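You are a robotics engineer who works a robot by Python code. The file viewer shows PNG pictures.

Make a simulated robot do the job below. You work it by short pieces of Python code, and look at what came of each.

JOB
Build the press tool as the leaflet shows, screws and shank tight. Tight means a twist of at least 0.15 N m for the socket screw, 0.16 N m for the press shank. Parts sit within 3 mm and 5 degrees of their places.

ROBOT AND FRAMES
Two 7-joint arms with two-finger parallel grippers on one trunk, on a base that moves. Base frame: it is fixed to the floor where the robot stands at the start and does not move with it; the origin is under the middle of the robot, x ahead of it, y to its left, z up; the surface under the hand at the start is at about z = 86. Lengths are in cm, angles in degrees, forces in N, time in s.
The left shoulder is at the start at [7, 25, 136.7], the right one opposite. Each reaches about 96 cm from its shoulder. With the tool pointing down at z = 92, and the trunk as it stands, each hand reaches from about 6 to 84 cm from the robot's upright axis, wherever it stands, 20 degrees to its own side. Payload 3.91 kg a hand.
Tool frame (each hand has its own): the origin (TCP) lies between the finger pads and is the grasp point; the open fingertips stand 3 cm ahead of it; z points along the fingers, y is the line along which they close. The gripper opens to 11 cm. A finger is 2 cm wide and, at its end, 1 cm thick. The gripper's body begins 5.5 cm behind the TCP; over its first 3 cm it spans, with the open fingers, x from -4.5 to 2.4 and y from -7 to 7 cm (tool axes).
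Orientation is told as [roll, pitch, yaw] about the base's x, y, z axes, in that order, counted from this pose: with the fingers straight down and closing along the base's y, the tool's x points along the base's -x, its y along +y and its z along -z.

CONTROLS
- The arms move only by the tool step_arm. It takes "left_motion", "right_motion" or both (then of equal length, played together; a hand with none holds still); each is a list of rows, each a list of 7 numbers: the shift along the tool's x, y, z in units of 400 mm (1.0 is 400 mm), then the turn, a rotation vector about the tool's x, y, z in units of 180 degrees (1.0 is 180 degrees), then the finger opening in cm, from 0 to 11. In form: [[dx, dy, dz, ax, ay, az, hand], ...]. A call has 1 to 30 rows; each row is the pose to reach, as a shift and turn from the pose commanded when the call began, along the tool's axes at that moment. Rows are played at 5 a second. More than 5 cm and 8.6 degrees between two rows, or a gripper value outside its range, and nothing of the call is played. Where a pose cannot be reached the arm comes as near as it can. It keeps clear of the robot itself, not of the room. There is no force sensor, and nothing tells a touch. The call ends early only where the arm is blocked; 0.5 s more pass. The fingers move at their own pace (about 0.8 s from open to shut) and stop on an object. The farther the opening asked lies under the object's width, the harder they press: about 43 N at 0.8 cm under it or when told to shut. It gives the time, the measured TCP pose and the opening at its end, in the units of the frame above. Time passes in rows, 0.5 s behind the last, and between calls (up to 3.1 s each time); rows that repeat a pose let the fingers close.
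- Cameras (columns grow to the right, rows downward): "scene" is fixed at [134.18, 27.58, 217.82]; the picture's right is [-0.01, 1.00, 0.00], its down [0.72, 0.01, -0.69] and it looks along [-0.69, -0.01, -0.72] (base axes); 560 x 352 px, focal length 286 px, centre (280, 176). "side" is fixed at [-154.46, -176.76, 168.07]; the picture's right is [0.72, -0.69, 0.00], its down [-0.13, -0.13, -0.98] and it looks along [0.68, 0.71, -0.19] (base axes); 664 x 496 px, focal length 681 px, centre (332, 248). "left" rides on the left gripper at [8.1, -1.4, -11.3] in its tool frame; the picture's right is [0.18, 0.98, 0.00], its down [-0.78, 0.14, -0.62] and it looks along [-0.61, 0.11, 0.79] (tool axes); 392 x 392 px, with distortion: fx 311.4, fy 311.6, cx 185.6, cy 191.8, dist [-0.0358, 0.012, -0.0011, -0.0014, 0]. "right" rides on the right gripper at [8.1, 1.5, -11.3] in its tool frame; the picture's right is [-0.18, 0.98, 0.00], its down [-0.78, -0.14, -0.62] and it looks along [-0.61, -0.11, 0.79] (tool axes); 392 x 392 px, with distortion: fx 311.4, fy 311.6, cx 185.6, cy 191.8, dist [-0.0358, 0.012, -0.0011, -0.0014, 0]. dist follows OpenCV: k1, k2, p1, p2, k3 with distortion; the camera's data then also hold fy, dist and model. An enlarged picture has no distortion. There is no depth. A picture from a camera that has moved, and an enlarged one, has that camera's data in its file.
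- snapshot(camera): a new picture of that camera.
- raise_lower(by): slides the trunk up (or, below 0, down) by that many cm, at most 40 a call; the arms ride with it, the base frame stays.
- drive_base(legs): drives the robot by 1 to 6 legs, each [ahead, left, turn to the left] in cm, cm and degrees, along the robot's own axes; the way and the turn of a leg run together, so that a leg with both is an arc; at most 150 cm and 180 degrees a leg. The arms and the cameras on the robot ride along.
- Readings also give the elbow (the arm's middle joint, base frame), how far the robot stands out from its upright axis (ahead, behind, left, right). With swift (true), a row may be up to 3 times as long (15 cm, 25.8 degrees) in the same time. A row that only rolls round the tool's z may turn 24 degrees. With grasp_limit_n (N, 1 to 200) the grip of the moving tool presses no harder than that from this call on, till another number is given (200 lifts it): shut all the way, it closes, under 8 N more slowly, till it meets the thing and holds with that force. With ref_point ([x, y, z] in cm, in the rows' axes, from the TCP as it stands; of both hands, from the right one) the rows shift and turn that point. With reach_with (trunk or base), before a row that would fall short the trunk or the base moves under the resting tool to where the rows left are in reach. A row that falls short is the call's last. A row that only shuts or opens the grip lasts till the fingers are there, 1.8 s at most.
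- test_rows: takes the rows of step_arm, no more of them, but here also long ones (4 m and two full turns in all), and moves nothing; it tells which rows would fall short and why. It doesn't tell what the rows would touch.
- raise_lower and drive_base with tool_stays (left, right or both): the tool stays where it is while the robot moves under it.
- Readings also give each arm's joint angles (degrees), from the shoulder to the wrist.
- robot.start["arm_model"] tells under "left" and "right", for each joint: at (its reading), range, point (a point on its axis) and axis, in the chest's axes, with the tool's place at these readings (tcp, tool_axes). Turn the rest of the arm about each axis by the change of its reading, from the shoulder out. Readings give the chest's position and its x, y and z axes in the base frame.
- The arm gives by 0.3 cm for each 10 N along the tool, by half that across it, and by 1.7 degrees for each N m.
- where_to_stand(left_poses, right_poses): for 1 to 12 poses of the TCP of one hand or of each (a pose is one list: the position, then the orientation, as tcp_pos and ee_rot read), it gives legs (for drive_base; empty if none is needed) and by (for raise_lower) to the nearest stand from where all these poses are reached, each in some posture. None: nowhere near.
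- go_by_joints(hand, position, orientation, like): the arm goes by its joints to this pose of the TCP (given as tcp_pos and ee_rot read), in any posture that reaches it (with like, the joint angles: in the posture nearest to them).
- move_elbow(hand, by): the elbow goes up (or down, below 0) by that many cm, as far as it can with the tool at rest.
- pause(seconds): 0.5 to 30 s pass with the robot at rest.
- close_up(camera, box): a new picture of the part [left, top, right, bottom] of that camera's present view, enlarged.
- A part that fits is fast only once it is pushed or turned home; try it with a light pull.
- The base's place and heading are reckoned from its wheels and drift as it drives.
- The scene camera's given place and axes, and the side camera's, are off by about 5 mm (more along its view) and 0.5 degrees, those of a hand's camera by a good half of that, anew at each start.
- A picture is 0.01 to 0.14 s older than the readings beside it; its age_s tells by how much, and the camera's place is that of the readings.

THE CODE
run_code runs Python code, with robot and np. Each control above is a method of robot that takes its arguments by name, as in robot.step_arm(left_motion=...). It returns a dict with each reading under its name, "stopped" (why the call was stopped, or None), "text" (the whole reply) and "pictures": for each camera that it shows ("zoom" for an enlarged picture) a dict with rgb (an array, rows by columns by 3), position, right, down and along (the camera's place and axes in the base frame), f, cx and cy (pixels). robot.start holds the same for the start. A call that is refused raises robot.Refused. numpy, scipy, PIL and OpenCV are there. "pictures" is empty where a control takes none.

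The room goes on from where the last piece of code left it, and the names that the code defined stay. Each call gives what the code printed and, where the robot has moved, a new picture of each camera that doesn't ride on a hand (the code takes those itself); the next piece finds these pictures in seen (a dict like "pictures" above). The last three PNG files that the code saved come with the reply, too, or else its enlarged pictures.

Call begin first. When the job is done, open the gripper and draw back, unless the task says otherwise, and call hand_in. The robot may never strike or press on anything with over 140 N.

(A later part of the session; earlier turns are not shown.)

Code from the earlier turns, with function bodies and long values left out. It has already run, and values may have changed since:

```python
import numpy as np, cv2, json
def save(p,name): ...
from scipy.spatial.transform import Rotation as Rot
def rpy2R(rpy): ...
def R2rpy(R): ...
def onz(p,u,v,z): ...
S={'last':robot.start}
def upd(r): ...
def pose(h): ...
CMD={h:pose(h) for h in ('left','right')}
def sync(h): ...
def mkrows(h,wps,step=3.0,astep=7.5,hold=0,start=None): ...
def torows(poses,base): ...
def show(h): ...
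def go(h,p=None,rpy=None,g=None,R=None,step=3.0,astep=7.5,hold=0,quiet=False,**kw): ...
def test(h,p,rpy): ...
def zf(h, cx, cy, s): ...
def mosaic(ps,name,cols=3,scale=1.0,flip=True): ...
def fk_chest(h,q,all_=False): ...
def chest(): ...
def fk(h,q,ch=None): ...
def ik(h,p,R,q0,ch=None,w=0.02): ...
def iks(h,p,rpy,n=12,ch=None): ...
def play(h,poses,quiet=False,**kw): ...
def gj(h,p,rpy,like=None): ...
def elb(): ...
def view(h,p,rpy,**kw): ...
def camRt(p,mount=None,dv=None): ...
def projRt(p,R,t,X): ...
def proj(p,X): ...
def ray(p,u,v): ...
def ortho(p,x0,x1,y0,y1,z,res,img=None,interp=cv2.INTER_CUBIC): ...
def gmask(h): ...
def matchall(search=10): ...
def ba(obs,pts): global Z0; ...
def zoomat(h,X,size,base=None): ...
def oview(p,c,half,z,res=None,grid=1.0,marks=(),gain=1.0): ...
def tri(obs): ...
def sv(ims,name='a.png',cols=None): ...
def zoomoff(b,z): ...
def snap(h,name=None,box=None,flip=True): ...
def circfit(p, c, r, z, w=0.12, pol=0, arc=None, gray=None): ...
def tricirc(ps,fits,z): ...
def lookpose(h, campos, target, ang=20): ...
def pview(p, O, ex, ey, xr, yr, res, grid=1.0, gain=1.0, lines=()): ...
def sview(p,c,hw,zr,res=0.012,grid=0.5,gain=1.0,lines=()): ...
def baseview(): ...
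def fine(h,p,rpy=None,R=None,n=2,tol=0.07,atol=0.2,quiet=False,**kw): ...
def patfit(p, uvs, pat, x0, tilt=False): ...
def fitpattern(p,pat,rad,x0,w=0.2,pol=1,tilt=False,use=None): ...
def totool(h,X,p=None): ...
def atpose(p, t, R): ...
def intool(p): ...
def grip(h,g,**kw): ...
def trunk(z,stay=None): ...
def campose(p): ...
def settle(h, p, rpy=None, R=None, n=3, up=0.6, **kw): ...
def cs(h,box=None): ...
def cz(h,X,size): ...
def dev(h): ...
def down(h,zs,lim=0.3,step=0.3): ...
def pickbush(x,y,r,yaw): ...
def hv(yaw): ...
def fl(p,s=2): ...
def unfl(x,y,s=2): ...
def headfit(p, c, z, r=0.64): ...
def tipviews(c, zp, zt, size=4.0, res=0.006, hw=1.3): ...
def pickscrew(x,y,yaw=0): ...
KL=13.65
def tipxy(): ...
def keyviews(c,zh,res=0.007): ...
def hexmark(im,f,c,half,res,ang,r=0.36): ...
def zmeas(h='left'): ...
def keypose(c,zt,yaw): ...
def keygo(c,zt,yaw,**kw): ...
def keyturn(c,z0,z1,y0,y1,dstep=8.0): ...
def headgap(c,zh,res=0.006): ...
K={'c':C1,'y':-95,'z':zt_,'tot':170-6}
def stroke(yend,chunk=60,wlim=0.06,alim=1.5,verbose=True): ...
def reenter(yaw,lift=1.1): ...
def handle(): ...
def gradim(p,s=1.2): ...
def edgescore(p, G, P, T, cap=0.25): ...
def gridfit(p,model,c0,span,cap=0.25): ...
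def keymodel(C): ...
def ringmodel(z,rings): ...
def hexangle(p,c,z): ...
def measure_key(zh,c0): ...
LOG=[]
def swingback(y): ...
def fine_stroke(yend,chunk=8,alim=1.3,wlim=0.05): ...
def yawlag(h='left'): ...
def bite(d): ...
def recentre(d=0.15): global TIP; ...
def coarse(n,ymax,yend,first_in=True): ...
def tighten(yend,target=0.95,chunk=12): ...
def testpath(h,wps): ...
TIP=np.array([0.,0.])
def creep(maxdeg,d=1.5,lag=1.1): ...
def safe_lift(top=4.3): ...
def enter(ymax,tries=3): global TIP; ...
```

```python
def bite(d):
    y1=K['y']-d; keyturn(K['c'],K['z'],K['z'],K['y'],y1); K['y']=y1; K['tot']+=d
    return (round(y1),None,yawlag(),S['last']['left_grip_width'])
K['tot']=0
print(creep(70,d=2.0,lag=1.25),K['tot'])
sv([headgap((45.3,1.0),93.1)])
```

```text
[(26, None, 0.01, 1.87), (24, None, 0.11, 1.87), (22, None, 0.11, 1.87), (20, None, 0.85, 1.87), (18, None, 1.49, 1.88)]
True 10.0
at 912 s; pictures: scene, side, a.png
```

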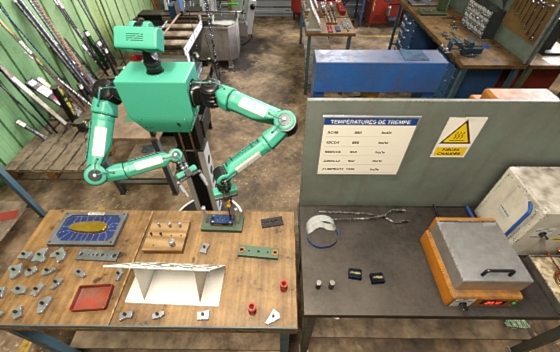

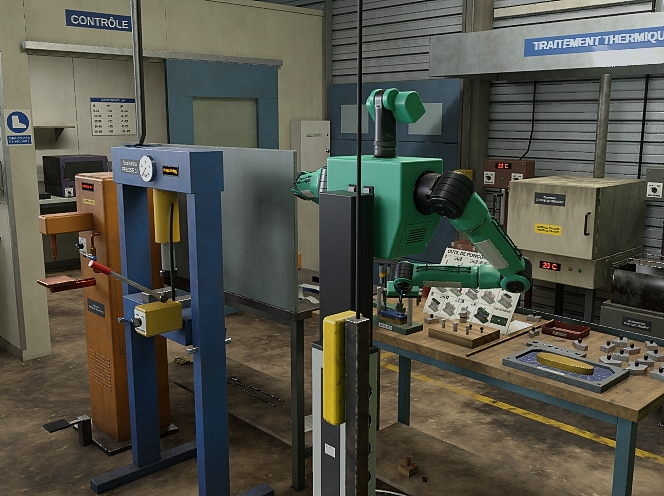

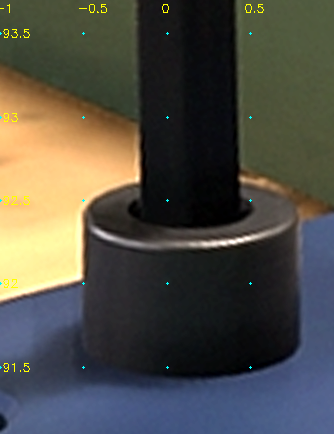

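```python
ims=safe_lift()
keygo(K['c'],104,K['y'],step=2)
go('right',[33,-24,105],[0,-48,40],quiet=True)
go('left',[55,-25,118],[0,0,-60],quiet=True)
KH=np.array([60.15,-36.3])
p,R=keypose(KH,93,-90); go('left',[p[0],p[1],118],R=R,quiet=True); settle('left',p,R=R,step=2)
def keyhole():
    global TIP
    z=cz('left',[*KH,90.3],3.6); t,s1=gridfit(intool(z),keymodel,TIP,0.6); c,s2=gridfit(z,ringmodel(89.5,[(0.42,0),(0.36,-0.06)]),KH,0.5); TIP=t
    print(t,s1,c,s2); return c,oview(z,KH,1.2,89.5,res=0.007,grid=0.5,marks=[(*c,0.42)],gain=1.2)
c,im=keyhole(); sv(ims+[im])
```

```text
unloaded (22, None, np.float64(-0.17), 1.88)
rose 1.02
settle [ 0.06 -0.12  0.28] [ 0.1  -0.09  0.1 ] left pos [60.68, -36.41, 106.65] rot [0.1, 0.1, -89.9] grip 1.87 J [79.9, 6.8, -106.2, 79.2, 82.7, -71.2, -14.6] t 924.9
[-0.1   -0.265] 0.8449080279537109 [ 60.05 -36.17] 0.9810891919958737
at 925 s; pictures: scene, side, a.png
```

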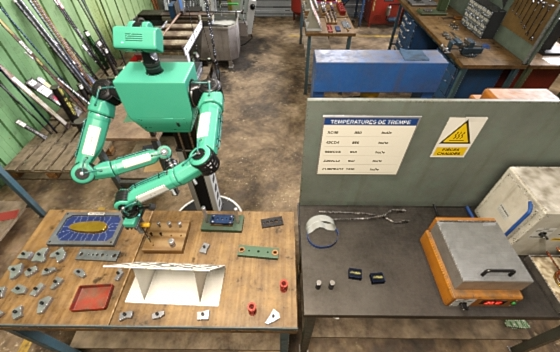

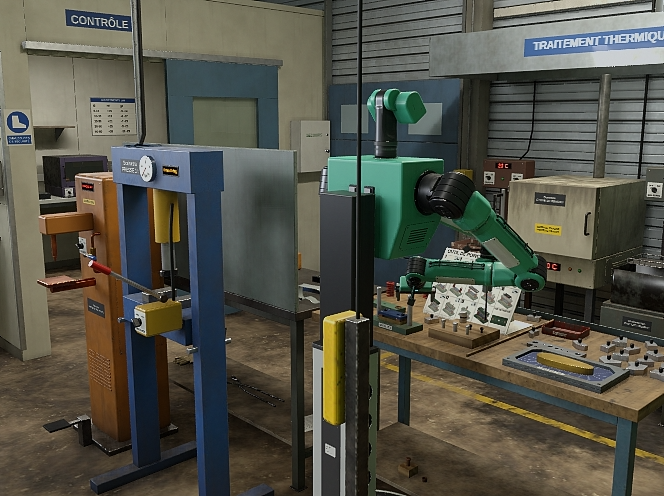

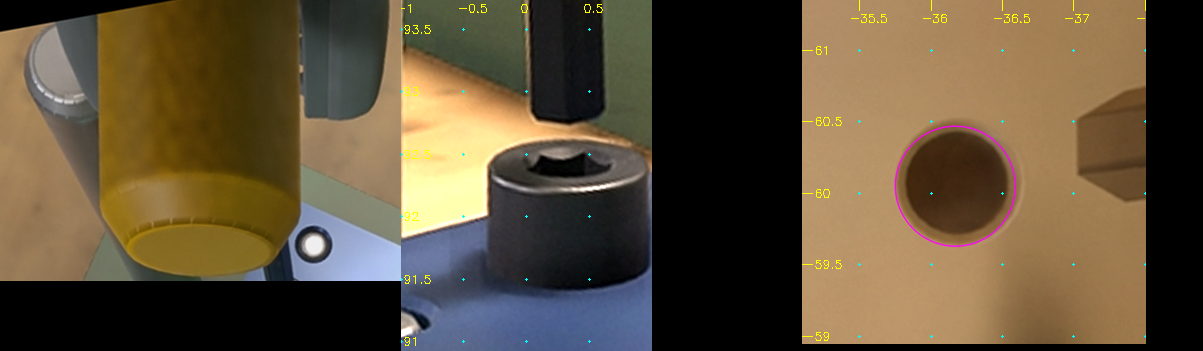

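```python
def upright(c,zt,yaw):
    R=rpy2R([0,0,yaw]); d=R@np.array([-TIP[0],TIP[1],15.15]); d/=np.linalg.norm(d)
    R=Rot.from_rotvec(np.cross(d,[0,0,-1])).as_matrix()@R
    return np.array([c[0],c[1],zt])-R@np.array([-TIP[0],TIP[1],KL]),R
def putkey():
    global KH
    for i in range(2):
        p,R=upright(KH,92.3,-90); go('left',p,R=R,quiet=True); KH,im=keyhole()
    p,R=upright(KH,90.0,-90); go('left',p,R=R,step=1,quiet=True); print(*dev('left'))
    ok=down('left',np.array([89.4,88.9,88.2,87.5,87.0])+p[2]-90.0,lim=0.35)
    z=cz('left',[*KH,90.3],3.6); return ok,z['rgb'][::-1,::-1]
KH=c
ok,im=putkey()
if ok:
    grip('left',4.4); go('left',CMD['left'][0]*[1,1,0]+[0,0,114],step=2)
sv([im,snap('left')['rgb'][::-1,::-1]])
```

```text
[-0.09 -0.26] 0.8452776443649413 [ 60.225 -36.25 ] 0.977712157488207
[-0.09 -0.26] 0.8579435568272185 [ 60.125 -36.13 ] 0.971768145287102
[-0.05 -0.18 -0.08] [-0.1 -0.   0. ]
103.05 [ 0.15 -0.06  0.01] [-0.1 -0.   0.1]
102.55 [ 0.03 -0.08 -0.1 ] [ 0.1 -0.   0.1]
101.85 [ 0.03 -0.16  0.12] [ 0.1 -0.   0. ]
101.15 [-0.02 -0.07  0.29] [-0.1 -0.3  0.1]
100.65 [ 0.01 -0.03  0.3 ] [-0.1 -0.2  0.2]
grip left 4.37 [60.23, -36.16, 100.66] [1.2, -0.3, -89.8]
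left pos [60.04, -36.15, 114.03] rot [1.2, -0.3, -89.8] grip 4.37 J [86.9, 9.3, -103.5, 86.1, 86.5, -75.2, -12.0] t 933.7
at 934 s; pictures: scene, side, a.png
```

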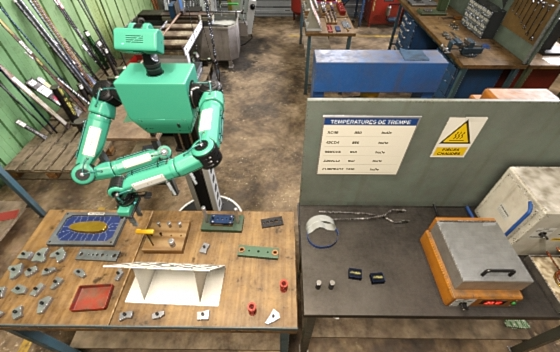

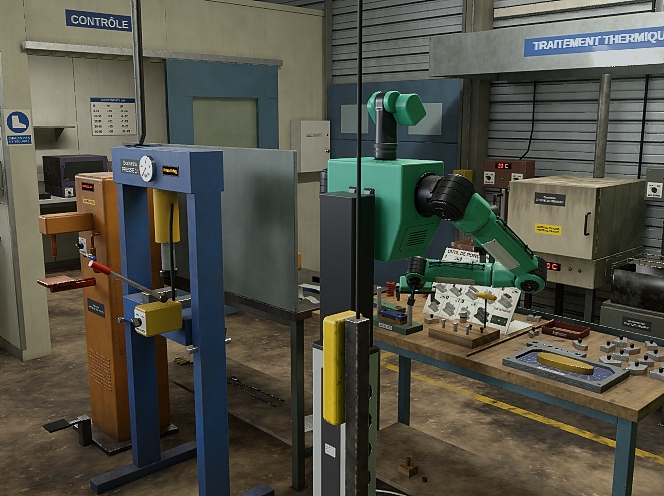

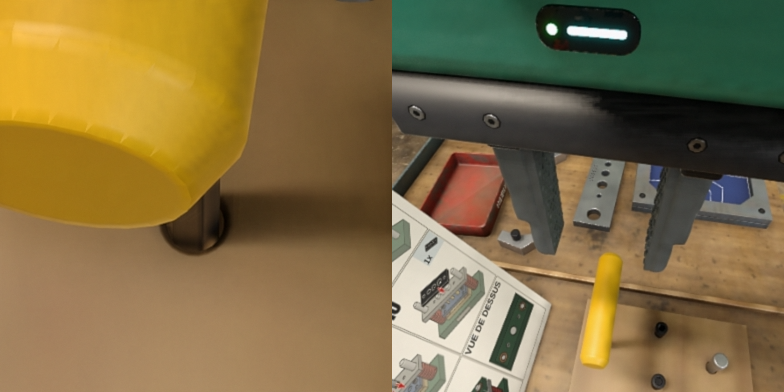

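```python
go('left',[55,-20,116],[0,0,-45],quiet=True); go('left',[60,10,114],[0,-10,10],g=5.2); print(elb())
go('right',[42,-28,113],[0,-30,55],quiet=True); go('right',[50,-45,116],[0,0,80]); print(S['last']['right_elbow'])
go('left',[70,18,108],[0,-20,20]); print(elb())
trunk(127,'both'); print(elb())
for c,rpy in(([79.6,29.4],[0,-24,25]),([90.7,15.9],[0,-28,15])):
    R=rpy2R(rpy); print(test('left',np.array([*c,91.2])-2*R[:,2],rpy))
```

```text
left pos [59.96, 9.91, 113.87] rot [-0.1, -9.9, 9.6] grip 5.16 J [86.7, 66.3, -105.0, 104.5, 75.7, -66.5, 52.0] t 939.6
(array([ 27.88,  30.09, 143.9 ]), 9.4)
right pos [50.16, -44.86, 116.13] rot [0.0, 0.0, 80.2] grip 11.0 J [94.0, 38.3, -112.1, 119.1, 82.7, -71.3, 0.9] t 943.1
[42.44, -79.27, 147.45]
left pos [70.21, 17.84, 107.83] rot [0.0, -19.8, 19.7] grip 5.16 J [81.5, 58.7, -107.4, 81.5, 71.6, -51.6, 53.0] t 944.6
(array([ 32.08,  27.12, 141.64]), 11.9)
trunk None [3.38, -30.64, 127.17] [70.22, 17.84, 107.87] [50.15, -44.76, 116.16]
(array([ 29.23,  29.21, 129.4 ]), 9.9)
every row is in reach
every row is in reach
at 948 s; pictures: scene, side
```

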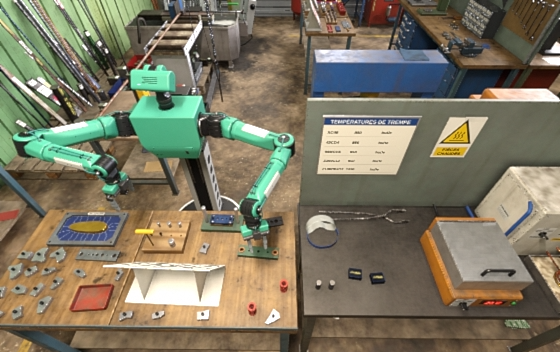

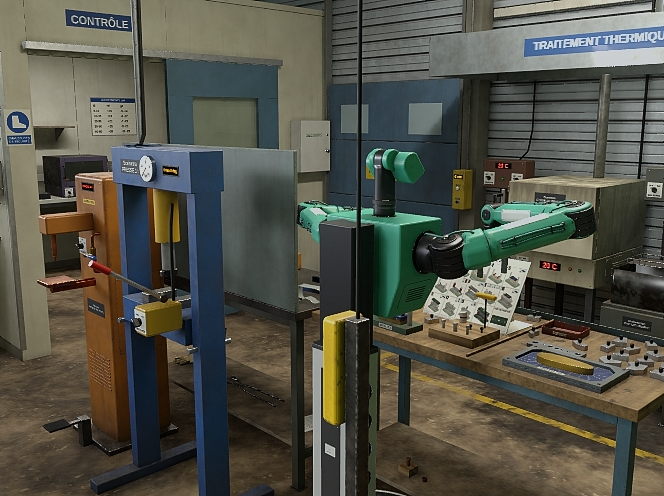

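```python
SPR=[np.array([79.6,29.4]),np.array([90.7,15.9])]
V=[[],[]]
go('left',[76,27,106],[0,0,15],quiet=True); V[0].append(cz('left',[*SPR[0],92],7))
go('left',[80,18,106],[0,-8,-5],quiet=True); V[1].append(cz('left',[*SPR[1],92],7))
go('left',[74,26,99],[0,-24,25],quiet=True); V[0].append(cz('left',[*SPR[0],92],7))
go('left',[84,14.5,99],[0,-28,15],quiet=True); V[1].append(cz('left',[*SPR[1],92],7))
ims=[]
for i in (0,1):
    fits=[]
    for p in V[i]:
        c,s=gridfit(p,ringmodel(92.25,[(1.7,0),(1.08,0)]),SPR[i],1.0); f=circfit(p,c,1.08,92.25,w=0.15,pol=1); f2=circfit(p,c,1.7,92.25,w=0.15,pol=0); fits.append(f); print(c,s,f.round(2),f2.round(2))
        ims.append(oview(p,SPR[i],2.5,92.25,res=0.016,marks=[f[:3],f2[:3]]))
    print(tricirc(V[i],fits,92.25))
sv(ims)
```

```text
[80.375 29.405] 0.6353784735629049 [8.043e+01 2.940e+01 1.100e+00 1.000e-02] [8.044e+01 2.943e+01 1.810e+00 1.000e-02]
[80.525 29.495] 0.6225536002548346 [8.055e+01 2.942e+01 1.090e+00 1.000e-02] [8.055e+01 2.942e+01 1.840e+00 1.000e-02]
(array([80.39078738, 29.35541179, 92.37055745]), np.float64(1.0855906496059764))
[90.235 15.745] 0.7074809766635647 [9.023e+01 1.569e+01 1.080e+00 1.000e-02] [9.024e+01 1.569e+01 1.800e+00 1.000e-02]
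[90.765 15.69 ] 0.6024827182035166 [9.076e+01 1.577e+01 1.100e+00 1.000e-02] [9.076e+01 1.577e+01 1.850e+00 1.000e-02]
(array([90.00532162, 15.64225986, 92.66923188]), np.float64(1.063575159641628))
at 954 s; pictures: scene, side, a.png
```

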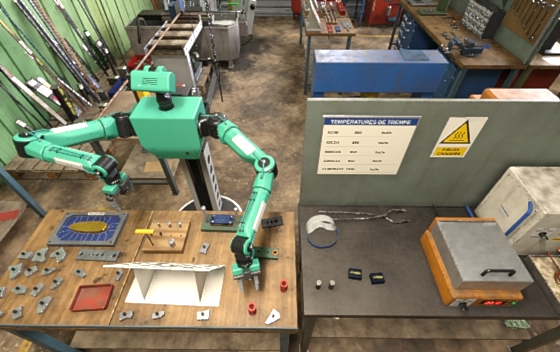

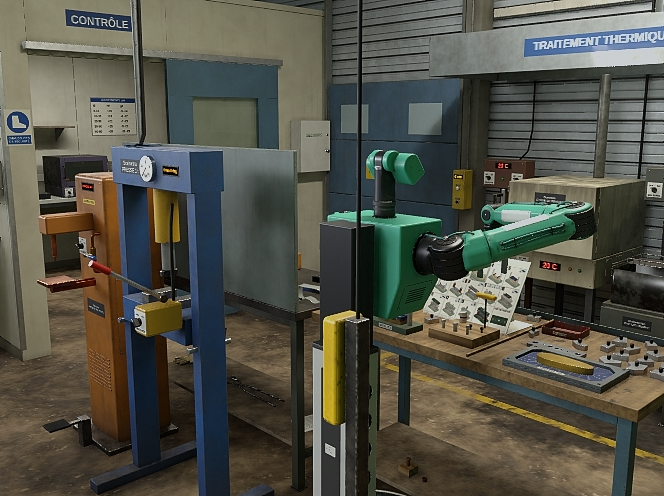

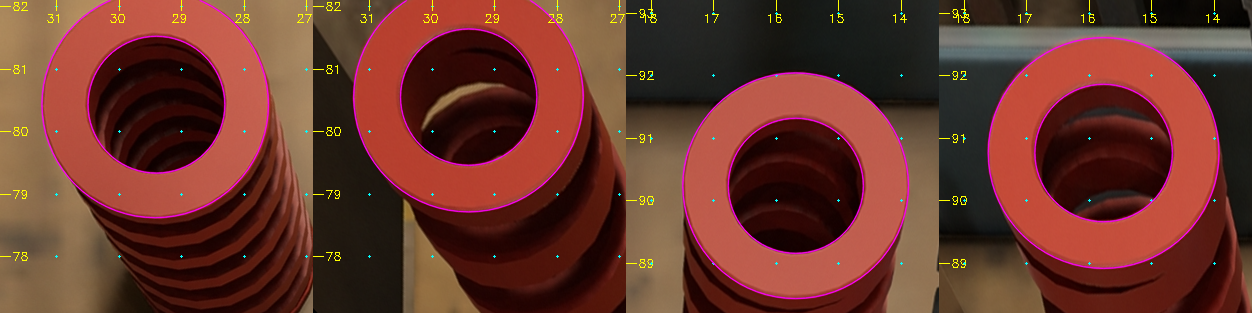

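```python
def pickspring(c,rpy):
    R=rpy2R(rpy); G=np.array([*c,91.5])-2*R[:,2]
    settle('left',G-3.5*R[:,2],rpy,g=5.2)
    z=cz('left',[*c,92.4],6); cc,s=gridfit(z,ringmodel(92.5,[(1.8,0),(1.07,0)]),c,0.8); print(cc,s)
    lat=R[:2,1]; cc=c+lat*np.dot(cc-c,lat)+0.5*((cc-c)-lat*np.dot(cc-c,lat))
    G=np.array([*cc,91.5])-2*R[:,2]; go('left',G,step=1)
    grip('left',0,grasp_limit_n=30)
    go('left',G+[-0.3,0,3],step=1,quiet=True); go('left',G+[-6,0,14]); 
    return snap('left')['rgb'][::-1,::-1]
im=pickspring(np.array([90.1,15.68]),[0,-28,15])
go('left',[66,12,112],[0,-28,10]); print(elb())
trunk(143,'both')
go('right',[42,-28,113],[0,-30,55],quiet=True)
OBS_P=lookpose('right',[24,-32,110],[45,-4,97]); go('right',*OBS_P); print(S['last']['right_elbow'])
POST=[np.array([45.3,4.8]),np.array([45.3,-12.2])]
rpy=[0,-28,-20]; R=rpy2R(rpy)
go('left',np.array([*POST[0],110])-2*R[:,2],rpy); print(elb())
settle('left',np.array([*POST[0],100.8+0.6+5.5])-2*R[:,2],rpy)
sv([im,snap('left')['rgb'][::-1,::-1],snap('right')['rgb'][::-1,::-1]],'b.png')
sv(tipviews(POST[0],100.6,101.6,size=7,res=0.011,hw=2.4))
```

```text
settle [-0.03  0.17  0.03] [-0.28 -0.01  0.16] left pos [87.58, 14.95, 96.27] rot [0.2, -28.0, 15.1] grip 5.16 J [83.1, 37.2, -100.3, 47.3, 80.6, -50.7, 32.2] t 957.3
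[90.25 15.81] 0.9995813319357539
left pos [89.22, 15.44, 93.04] rot [0.2, -28.0, 15.1] grip 5.16 J [80.2, 32.0, -100.6, 36.3, 85.5, -47.8, 25.5] t 958.7
grip left 3.51 [89.27, 15.53, 93.23] [0.2, -28.2, 15.2]
left pos [83.19, 15.41, 107.36] rot [0.1, -28.2, 15.2] grip 3.55 J [93.4, 47.9, -100.7, 66.1, 78.1, -60.1, 38.6] t 962.7
left pos [65.78, 11.66, 112.05] rot [0.4, -28.1, 10.1] grip 3.55 J [99.7, 69.3, -99.6, 106.7, 71.0, -70.1, 51.6] t 964.6
(array([ 26.23,  31.07, 130.15]), 9.3)
trunk None [3.41, -30.58, 142.48] [65.73, 11.71, 112.03] [49.99, -44.87, 116.08]
right pos [33.47, -21.85, 108.94] rot [-0.2, -50.1, 53.0] grip 11.0 J [60.0, 16.8, -111.3, 134.2, 0.7, -75.2, 76.0] t 970.8
[43.15, -65.9, 122.37]
left pos [44.58, 5.36, 111.71] rot [-0.2, -28.0, -20.2] grip 3.5 J [82.8, 89.1, -110.3, 136.4, 50.6, -48.3, 40.2] t 973.0
(array([ 12.63,  34.15, 141.  ]), 19.0)
settle [0.16 0.22 0.06] [-0.17  0.05 -0.23] left pos [44.36, 5.05, 108.69] rot [-0.2, -28.0, -20.1] grip 3.5 J [78.9, 86.7, -112.3, 134.5, 43.6, -45.2, 45.0] t 976.1
right dir [-0.26 -0.97]
right dir [ 0.87 -0.5 ]
at 976 s; pictures: scene, side, b.png, a.png
```

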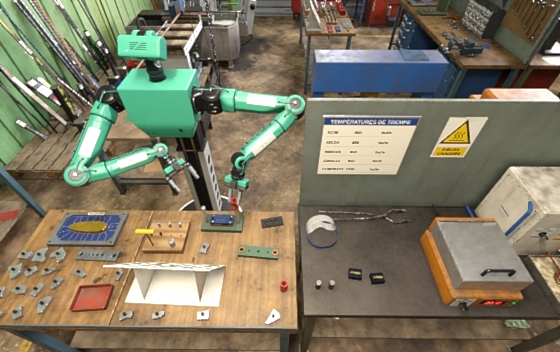

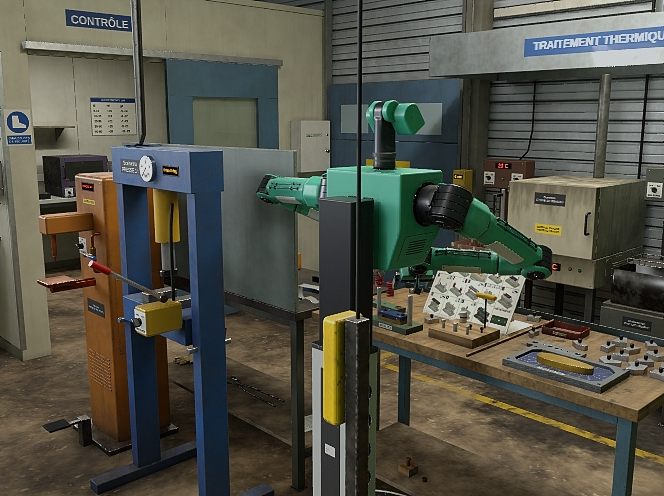

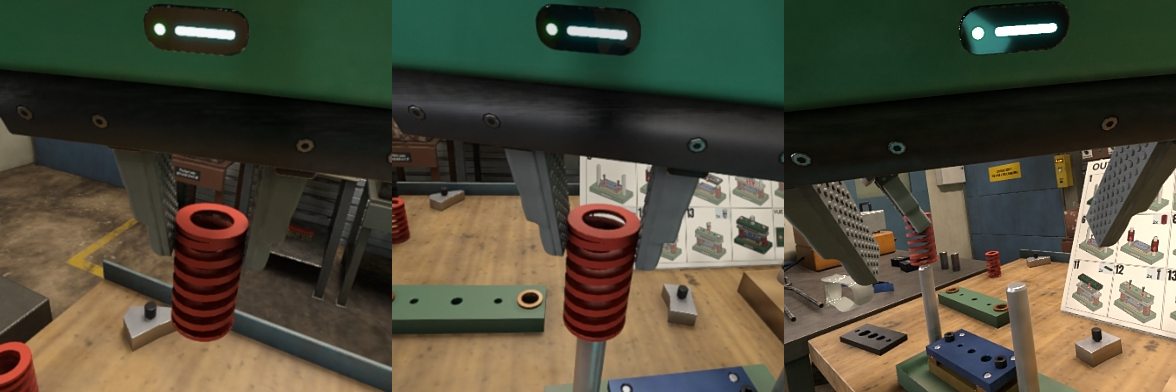

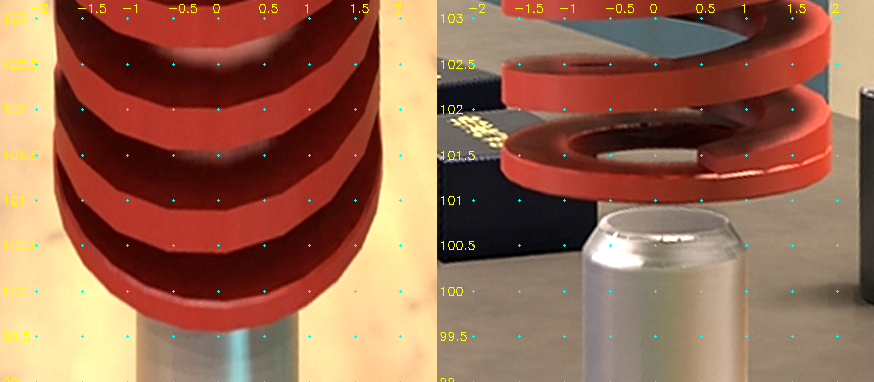

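```python
z0=CMD['left'][0][2]
ok=down('left',z0-np.array([1,2,4,7,10,12,12.65]),lim=0.35,step=0.8)
assert ok
grip('left',5.0); go('left',CMD['left'][0]*[1,1,0]+[0,0,110],step=2,quiet=True)
o=zoomat('right',[45.3,3,92],12); ims=[o['rgb'][::-1,::-1]]
go('left',[55,10,112],[0,-28,0],quiet=True); print(elb()); go('left',[68,20,108],[0,-24,25]); print(elb())
go('right',[42,-28,113],[0,-30,55],quiet=True); go('right',[50,-45,116],[0,0,80],quiet=True)
trunk(128,'both'); print(elb())
ims.append(pickspring(np.array([80.3,29.35]),[0,-24,25])); print(elb())
sv(ims)
```

```text
107.67 [-0.06 -0.06 -0.2 ] [-0.2 -0.  -0.2]
106.67 [ 0.   -0.06 -0.13] [-0.3  0.1 -0.3]
104.67 [-0.11 -0.11 -0.15] [-0.2  0.1 -0.2]
101.67 [-0.01 -0.03 -0.05] [-0.2 -0.  -0.2]
98.67 [-0.18 -0.08 -0.01] [-0.2  0.1 -0.2]
96.67 [-0.06 -0.06 -0.07] [-0.1 -0.1 -0.1]
96.02 [ 0.    0.01 -0.1 ] [-0.2  0.1 -0.4]
grip left 5.0 [44.43, 5.11, 95.9] [-0.3, -28.1, -19.6]
(array([ 19.78,  32.98, 141.65]), 12.7)
left pos [67.95, 20.08, 107.86] rot [-0.3, -24.0, 25.3] grip 5.0 J [81.8, 64.4, -105.3, 88.5, 63.7, -53.5, 62.2] t 988.4
(array([ 28.87,  29.47, 139.94]), 9.8)
trunk None [3.45, -30.62, 127.84] [67.86, 19.98, 107.91] [50.22, -44.97, 116.12]
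(array([ 26.41,  30.64, 128.9 ]), 9.5)
settle [ 0.09 -0.04 -0.04] [0.2  0.14 0.03] left pos [78.24, 28.35, 96.53] rot [0.2, -23.9, 24.9] grip 5.22 J [81.1, 53.4, -98.1, 56.7, 79.8, -53.7, 34.7] t 998.0
[80.25 29.4 ] 0.9926341788000858
left pos [79.51, 29.11, 93.27] rot [0.2, -23.9, 24.9] grip 5.22 J [77.3, 49.5, -96.5, 48.9, 81.8, -51.0, 30.4] t 1000.0
grip left 3.5 [79.48, 29.15, 93.35] [-0.1, -23.8, 25.0]
left pos [73.4, 29.21, 107.3] rot [-0.1, -23.8, 25.0] grip 3.5 J [92.3, 64.1, -98.2, 72.7, 78.5, -64.6, 37.4] t 1004.4
(array([ 29.33,  29.25, 128.57]), 9.9)
at 1004 s; pictures: scene, side, a.png
```

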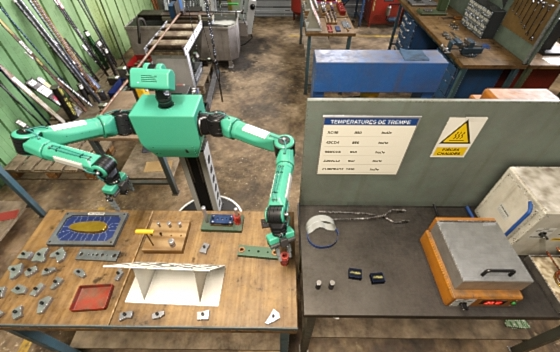

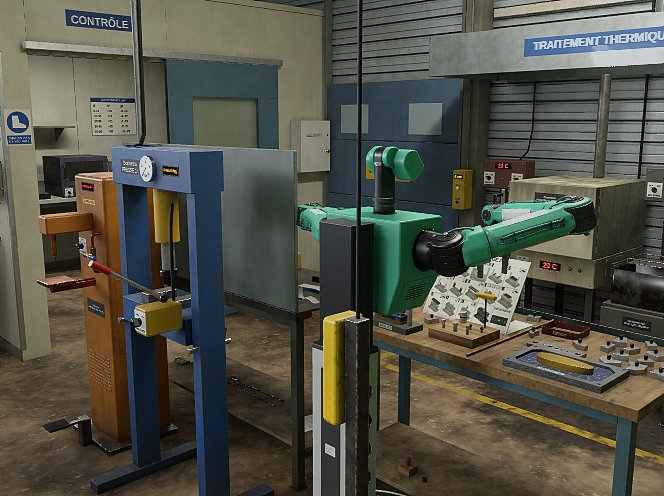

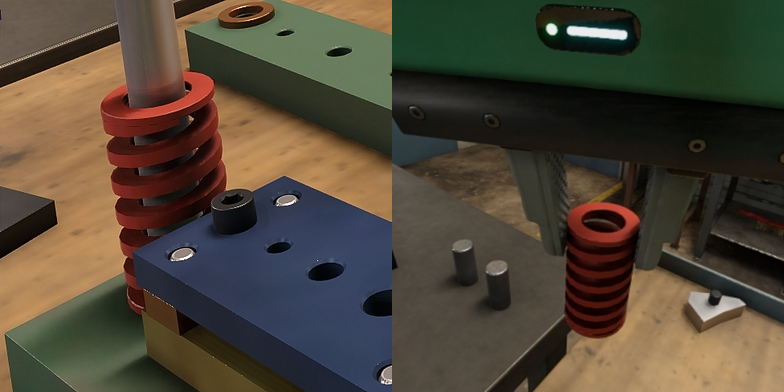

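```python
go('left',[66,12,112],[0,-24,0]); print(elb())
trunk(143,'both')
go('right',[42,-28,113],[0,-30,55],quiet=True); go('right',*OBS_P)
rpy=[0,-24,-40]; R=rpy2R(rpy)
go('left',np.array([*POST[1],110])-2*R[:,2],rpy); print(elb())
settle('left',np.array([*POST[1],100.8+0.6+5.5])-2*R[:,2],rpy)
sv(tipviews(POST[1],100.6,101.6,size=7,res=0.011,hw=2.4))
```

```text
left pos [65.97, 12.16, 112.0] rot [-0.1, -24.1, -0.1] grip 3.5 J [94.0, 69.6, -93.3, 103.2, 77.5, -70.1, 36.0] t 1006.4
(array([ 25.71,  31.  , 129.31]), 9.6)
trunk None [3.47, -30.66, 143.09] [65.94, 12.15, 111.96] [50.0, -45.1, 116.08]
right pos [33.67, -21.69, 108.97] rot [0.3, -49.6, 52.7] grip 11.0 J [60.2, 16.6, -111.6, 133.6, 1.1, -74.4, 76.4] t 1012.4
left pos [44.62, -11.74, 111.95] rot [-0.3, -24.1, -39.7] grip 3.5 J [76.3, 61.7, -102.7, 138.2, 49.6, -60.9, 45.8] t 1015.1
(array([ 29.88,  28.14, 137.56]), 10.9)
settle [-0.08 -0.04  0.03] [-0.24  0.17  0.03] left pos [44.84, -11.66, 108.73] rot [0.1, -23.8, -40.0] grip 3.5 J [74.6, 60.2, -105.7, 135.9, 45.2, -58.9, 47.3] t 1018.0
right dir [-0.57 -0.82]
right dir [ 0.68 -0.73]
at 1018 s; pictures: scene, side, a.png
```

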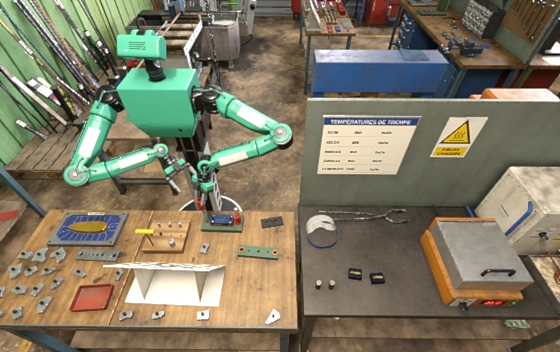

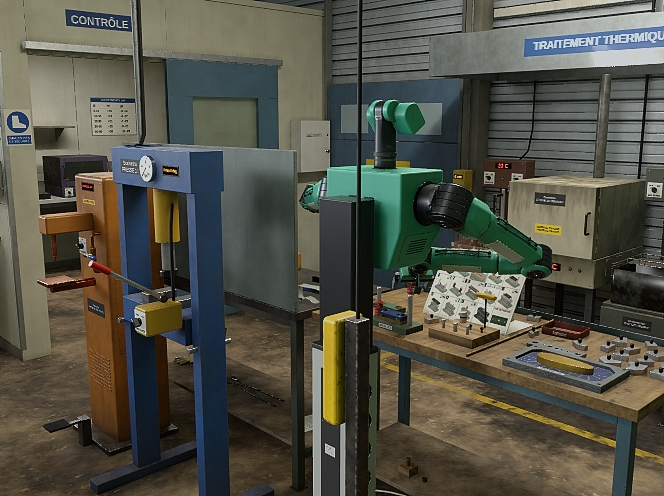

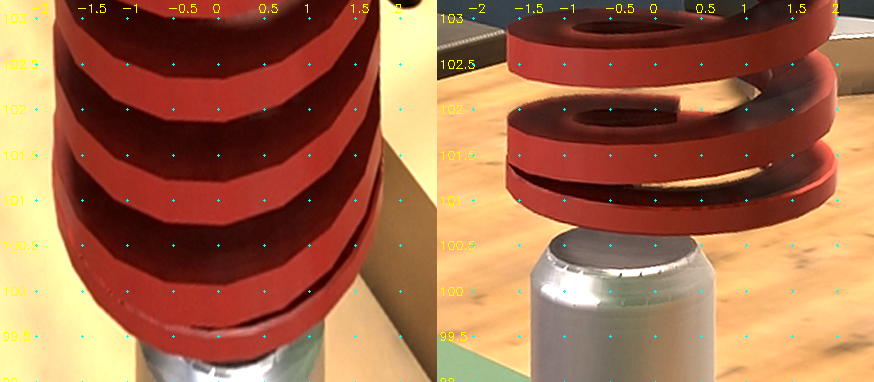

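```python
go('left',CMD['left'][0]+[-0.56,0.2,0],quiet=True)
sv(tipviews(POST[1],100.6,101.6,size=7,res=0.011,hw=2.4))
```

```text
right dir [-0.56 -0.83]
right dir [ 0.68 -0.73]
at 1019 s; pictures: scene, side, a.png
```

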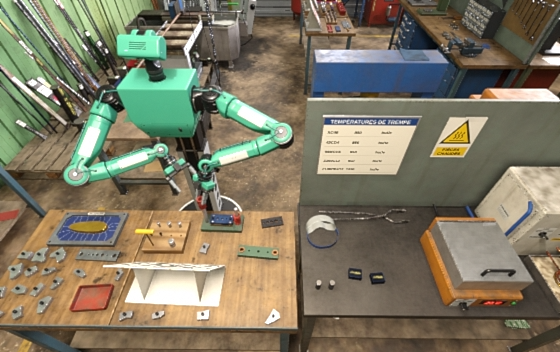

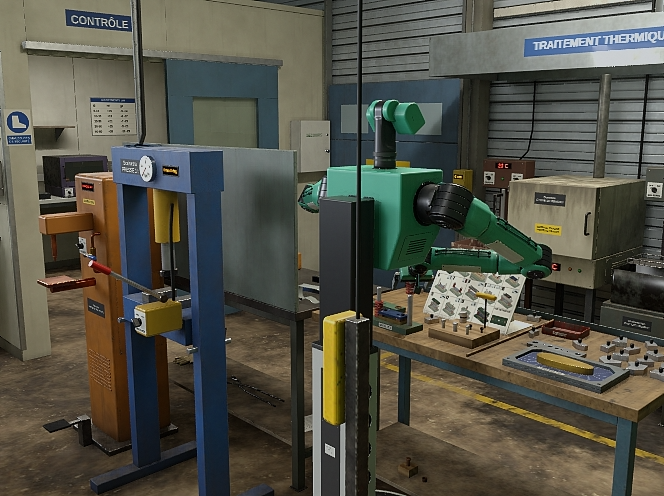

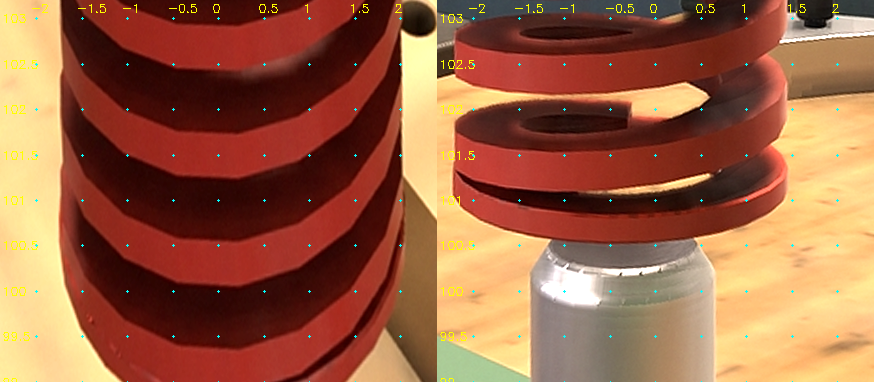

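```python
z0=CMD['left'][0][2]
ok=down('left',z0-np.array([1,2,4,7,10,12,12.65]),lim=0.35,step=0.8)
assert ok
grip('left',5.0); go('left',CMD['left'][0]*[1,1,0]+[0,0,112],step=2,quiet=True)
go('left',[50,12,114],[0,-10,-45]); print(elb())
o=zoomat('right',[45.3,-3.7,93],24); ims=[o['rgb'][::-1,::-1]]
go('right',[42,-28,113],[0,-30,55],quiet=True); go('right',[52,-50,114],[0,0,30],quiet=True)
settle('right',[60,-64,106],[0,0,0]); print(S['last']['right_elbow'])
b=cs('right'); z=cz('right',[64.5,-63,87],24)
ims+=[b['rgb'][::-1,::-1]]
sv(ims); sv([oview(z,(64.5,-63),(6,12.5),87.3,res=0.02)],'b.png')
```

```text
107.73 [ 0.18 -0.04 -0.01] [0.2 0.2 0. ]
106.73 [-0.15  0.09 -0.05] [0.2 0.2 0. ]
104.73 [ 0.06 -0.07 -0.01] [0.2 0.1 0.1]
101.73 [ 0.17 -0.   -0.04] [0.1 0.2 0. ]
98.73 [ 0.1  -0.05 -0.01] [0.2 0.4 0.2]
96.73 [ 0.1  -0.01 -0.04] [0.3 0.3 0.1]
96.08 [0.08 0.03 0.1 ] [0.2 0.4 0.1]
grip left 5.02 [44.19, -11.45, 96.18] [0.4, -24.1, -40.1]
left pos [50.11, 11.99, 114.16] rot [0.0, -9.9, -44.9] grip 5.02 J [83.3, 82.4, -99.0, 117.2, 83.4, -66.7, -9.4] t 1030.0
(array([ 17.02,  33.54, 142.17]), 15.0)
settle [ 0.04  0.12 -0.03] [ 0.31  0.01 -0.06] right pos [59.96, -63.8, 105.93] rot [-0.2, 0.1, 0.1] grip 11.0 J [83.8, 53.8, -109.0, 97.9, 82.3, -66.9, 46.2] t 1037.6
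[34.91, -86.94, 139.79]
at 1038 s; pictures: scene, side, a.png, b.png
```

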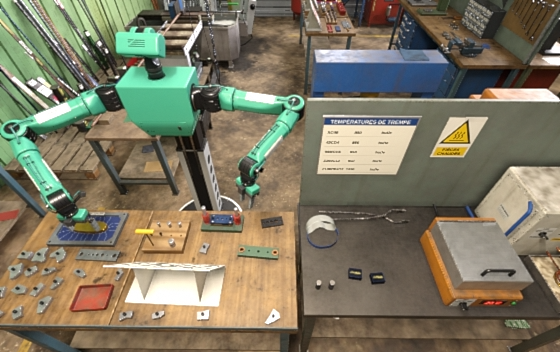

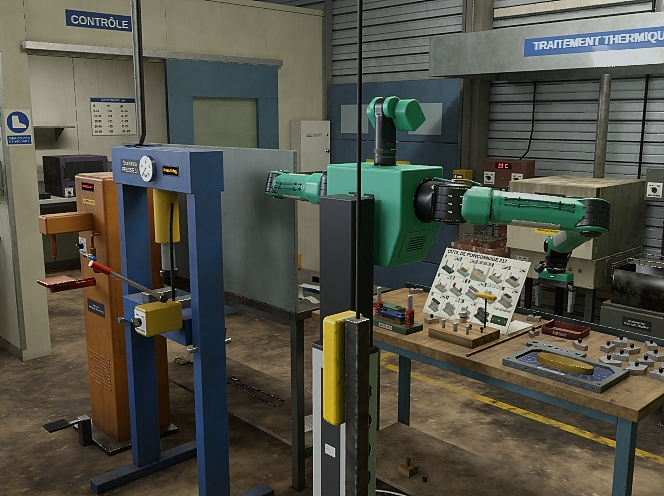

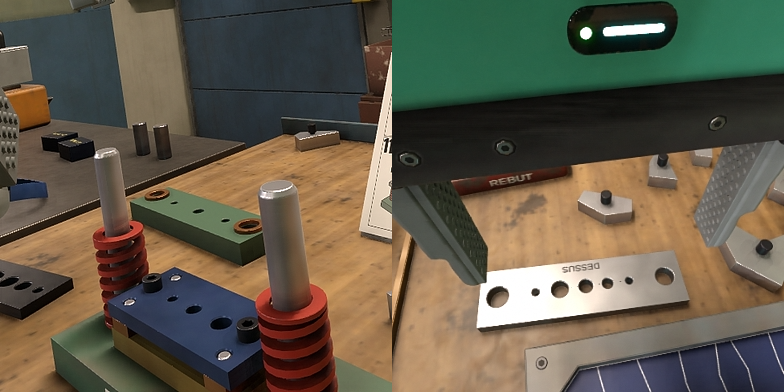

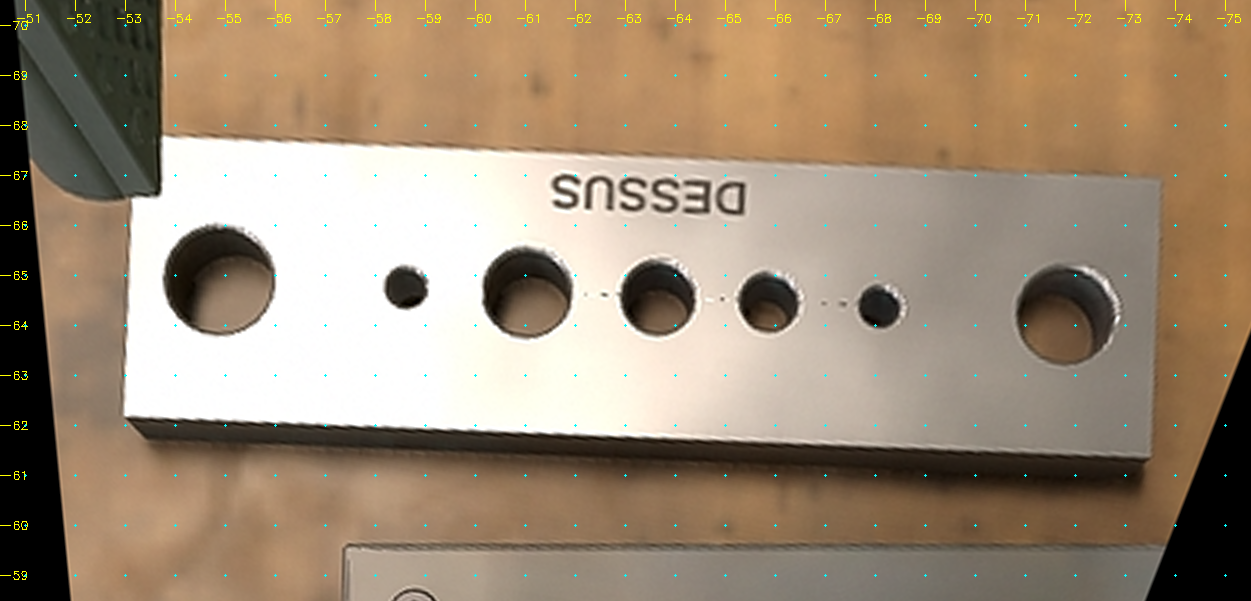

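```python
GY=np.array([(8.5,0),(-8.5,0),(4.7,0),(-4.7,0),(2.3,0),(-.3,0),(-2.5,0)]); GYR=[1.12,1.03,.45,.45,.9,.78,.65]
x,e,F=fitpattern(z,GY,GYR,[64.55,-63.35,87.3,87.64],w=0.15,pol=1); print(x.round(3),e,[f[2].round(2) for f in F])
yaw=x[3]-180
go('right',[64.5,-63.3,104],[0,0,yaw/2],quiet=True)
settle('right',[x[0],x[1],95],[0,0,yaw],g=6.5); print(S['last']['right_elbow'])
z2=cz('right',[64.5,-63.3,87.3],13)
x2,e,F=fitpattern(z2,GY[2:],GYR[2:],x,w=0.25,pol=1); print(x2.round(3),e,[f[2].round(2) for f in F])
sv([oview(z2,(64.5,-63.3),(6,8),87.3,res=0.025,marks=[f[:3] for f in F],gain=1.3)])
```

```text
[ 64.556 -63.345  87.255  87.552] 0.3452147383669285 [np.float64(1.11), np.float64(0.96), np.float64(0.42), np.float64(0.4), np.float64(0.9), np.float64(0.73), np.float64(0.58)]
settle [ 0.06 -0.06 -0.01] [-0.41  0.15  0.16] right pos [64.53, -63.29, 94.96] rot [0.3, 0.1, -92.7] grip 6.48 J [72.2, 43.5, -107.0, 79.0, 81.3, -58.7, 132.5] t 1043.0
[38.1, -81.91, 133.58]
[ 64.512 -63.321  87.523  88.124] 0.26622412311482707 [np.float64(0.4), np.float64(0.38), np.float64(0.87), np.float64(0.71), np.float64(0.53)]
at 1043 s; pictures: scene, side, a.png
```

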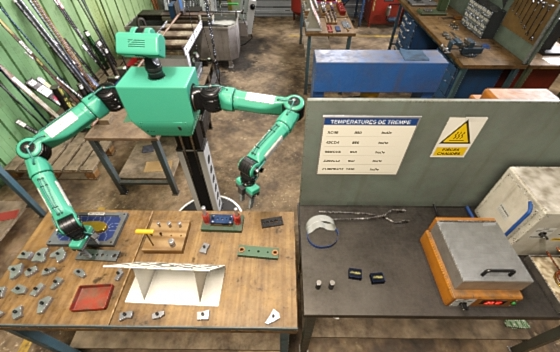

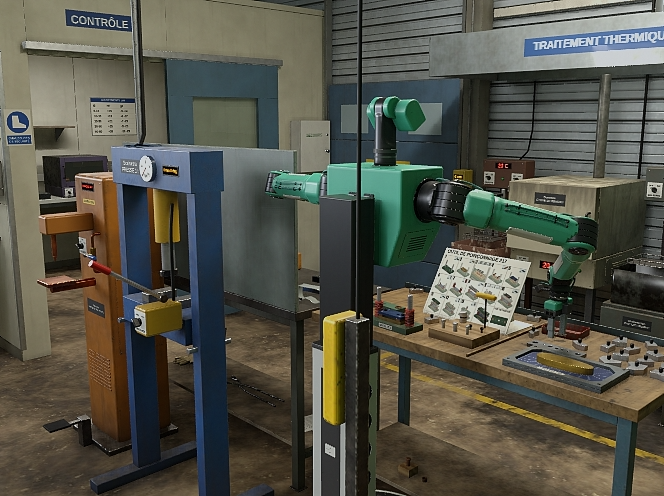

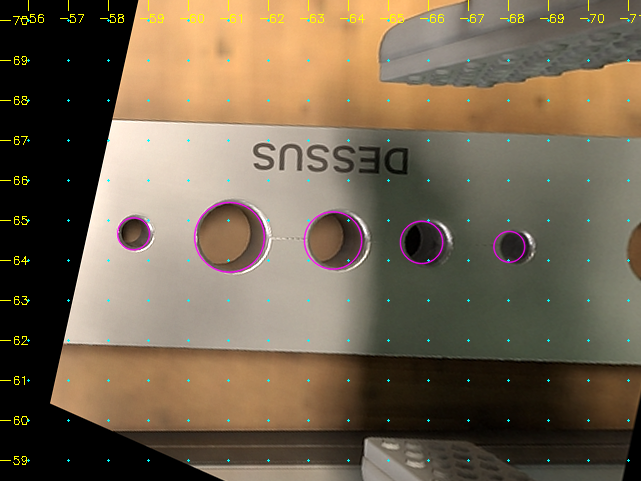

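```python
go('right',[64.52,-63.43,92],[0,0,-92.1],quiet=True); go('right',[64.52,-63.43,89.25],step=0.8); print(*dev('right'))
grip('right',0,grasp_limit_n=200)
go('right',CMD['right'][0]+[0,0,2],step=0.7,quiet=True); go('right',[60,-62,108],step=2)
zt=intool(snap('right',box=[60,0,290,230]))
def patmodel(pat,rad,z,yaw=0):
    th=np.radians(np.arange(0,360,12)); U=np.stack([np.cos(th),np.sin(th),0*th],1); Tn=np.stack([-np.sin(th),np.cos(th),0*th],1)
    c,s=np.cos(np.radians(yaw)),np.sin(np.radians(yaw)); Q=np.array(pat)@np.array([[c,s],[-s,c]])
    P=np.vstack([U*r+[*q,z] for q,r in zip(Q,rad)]); T=np.vstack([Tn]*len(Q))
    return lambda C:(P[None]+np.concatenate([C,np.zeros((len(C),1))],1)[:,None,:],np.broadcast_to(T,(len(C),len(P),3)))
sv([oview(zt,(-0.5,0),(7.5,3.5),-1.95,res=0.016,grid=1,gain=1.3)])
```

```text
right pos [64.26, -63.35, 89.24] rot [0.2, 0.0, -92.3] grip 6.48 J [67.6, 39.8, -108.0, 71.8, 81.5, -54.0, 129.7] t 1045.1
[-0.26  0.08 -0.01] [-0.  -0.2 -0.2]
grip right 5.59 [64.28, -63.36, 89.24] [0.2, 0.0, -92.3]
right pos [59.83, -62.09, 107.97] rot [0.1, 0.0, -92.3] grip 5.59 J [83.3, 53.5, -105.0, 100.4, 81.9, -70.6, 140.9] t 1049.4
at 1049 s; pictures: scene, side, a.png
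```

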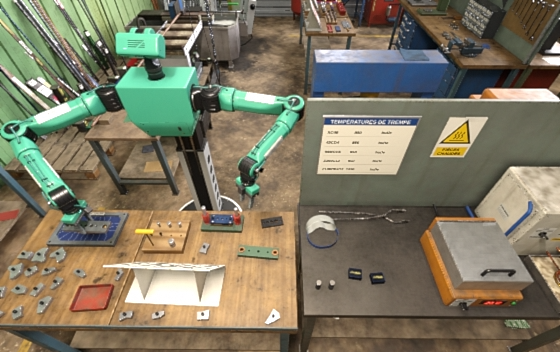

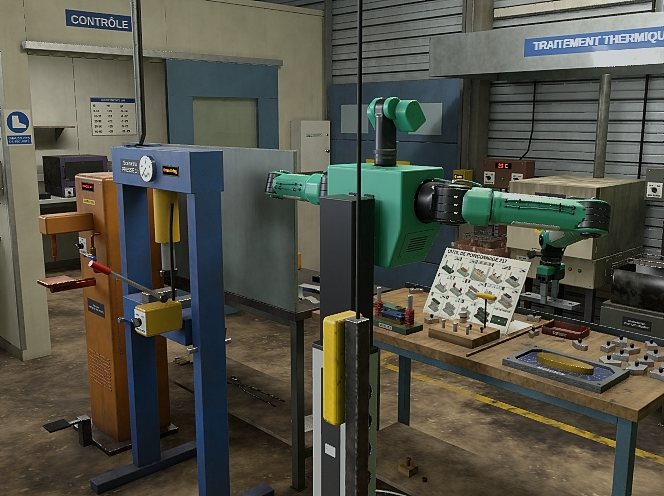

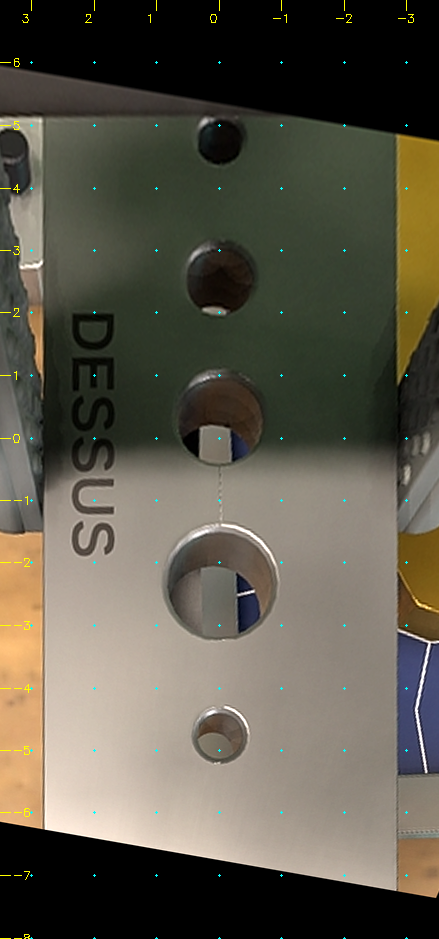

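```python
go('right',[56,-58,113],[0,0,0],quiet=True); go('right',[52,-50,113],[0,0,90])
OBS_L=lookpose('left',[23,19,113],[45,-2,99]); print(OBS_L,test('left',*OBS_L))
go('left',*OBS_L,g=11); print(elb())
go('right',[48,-25,112],[0,0,90],quiet=True)
settle('right',[49.6,-3.6,110],[0,0,90]); print(S['last']['right_elbow'])
b=cs('right'); sv([b['rgb'][::-1,::-1],snap('left')['rgb'][::-1,::-1]])
```

```text
right pos [51.92, -50.08, 112.85] rot [0.1, -0.1, 89.5] grip 5.59 J [90.9, 45.9, -109.4, 117.3, 81.7, -72.9, -17.1] t 1055.8
(array([ 33.89751604,  10.53325004, 110.80493976]), [0, np.float64(-45.282573076689346), np.float64(-43.66778014613036)]) every row is in reach
left pos [33.91, 10.26, 110.93] rot [0.3, -45.0, -43.9] grip 10.98 J [74.6, 113.9, -117.1, 133.7, 106.7, -17.4, -54.6] t 1057.8
(array([ -4.22,  31.52, 145.33]), 36.0)
settle [0.05 0.11 0.19] [ 0.17 -0.2  -0.08] right pos [49.57, -3.75, 109.97] rot [-0.1, 0.0, 89.9] grip 5.59 J [81.2, -20.3, -102.3, 67.0, 85.7, -78.1, -1.4] t 1065.2
[46.1, -40.17, 136.72]
at 1065 s; pictures: scene, side, a.png
```

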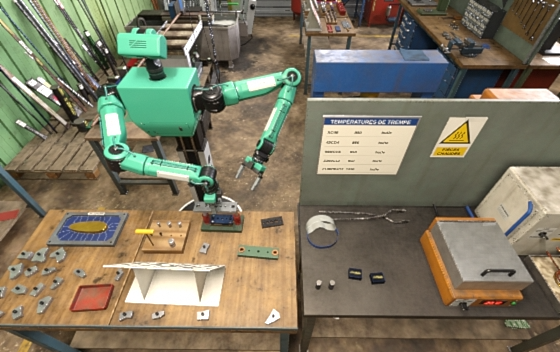

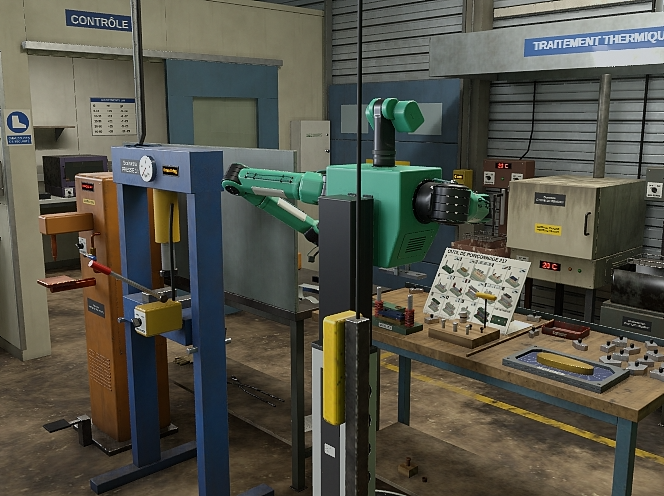

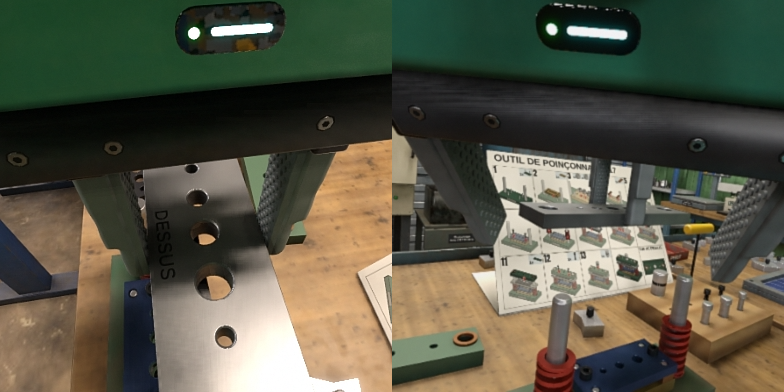

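```python
print(testpath('right',[([45.3,-3.6,108],[0,0,90]),([45.3,-3.6,104],[0,0,90]),([45.3,-3.6,98],[0,0,90])]))
go('right',[51.5,-4.5,110],quiet=True)
z=cz('right',[44.5,-2.5,91.7],10)
sv([oview(z,(44.8,-3),(3.2,5.5),91.75,res=0.016,grid=0.5,gain=1.5)])
```

```text
every row is in reach
at 1066 s; pictures: scene, side, a.png
```

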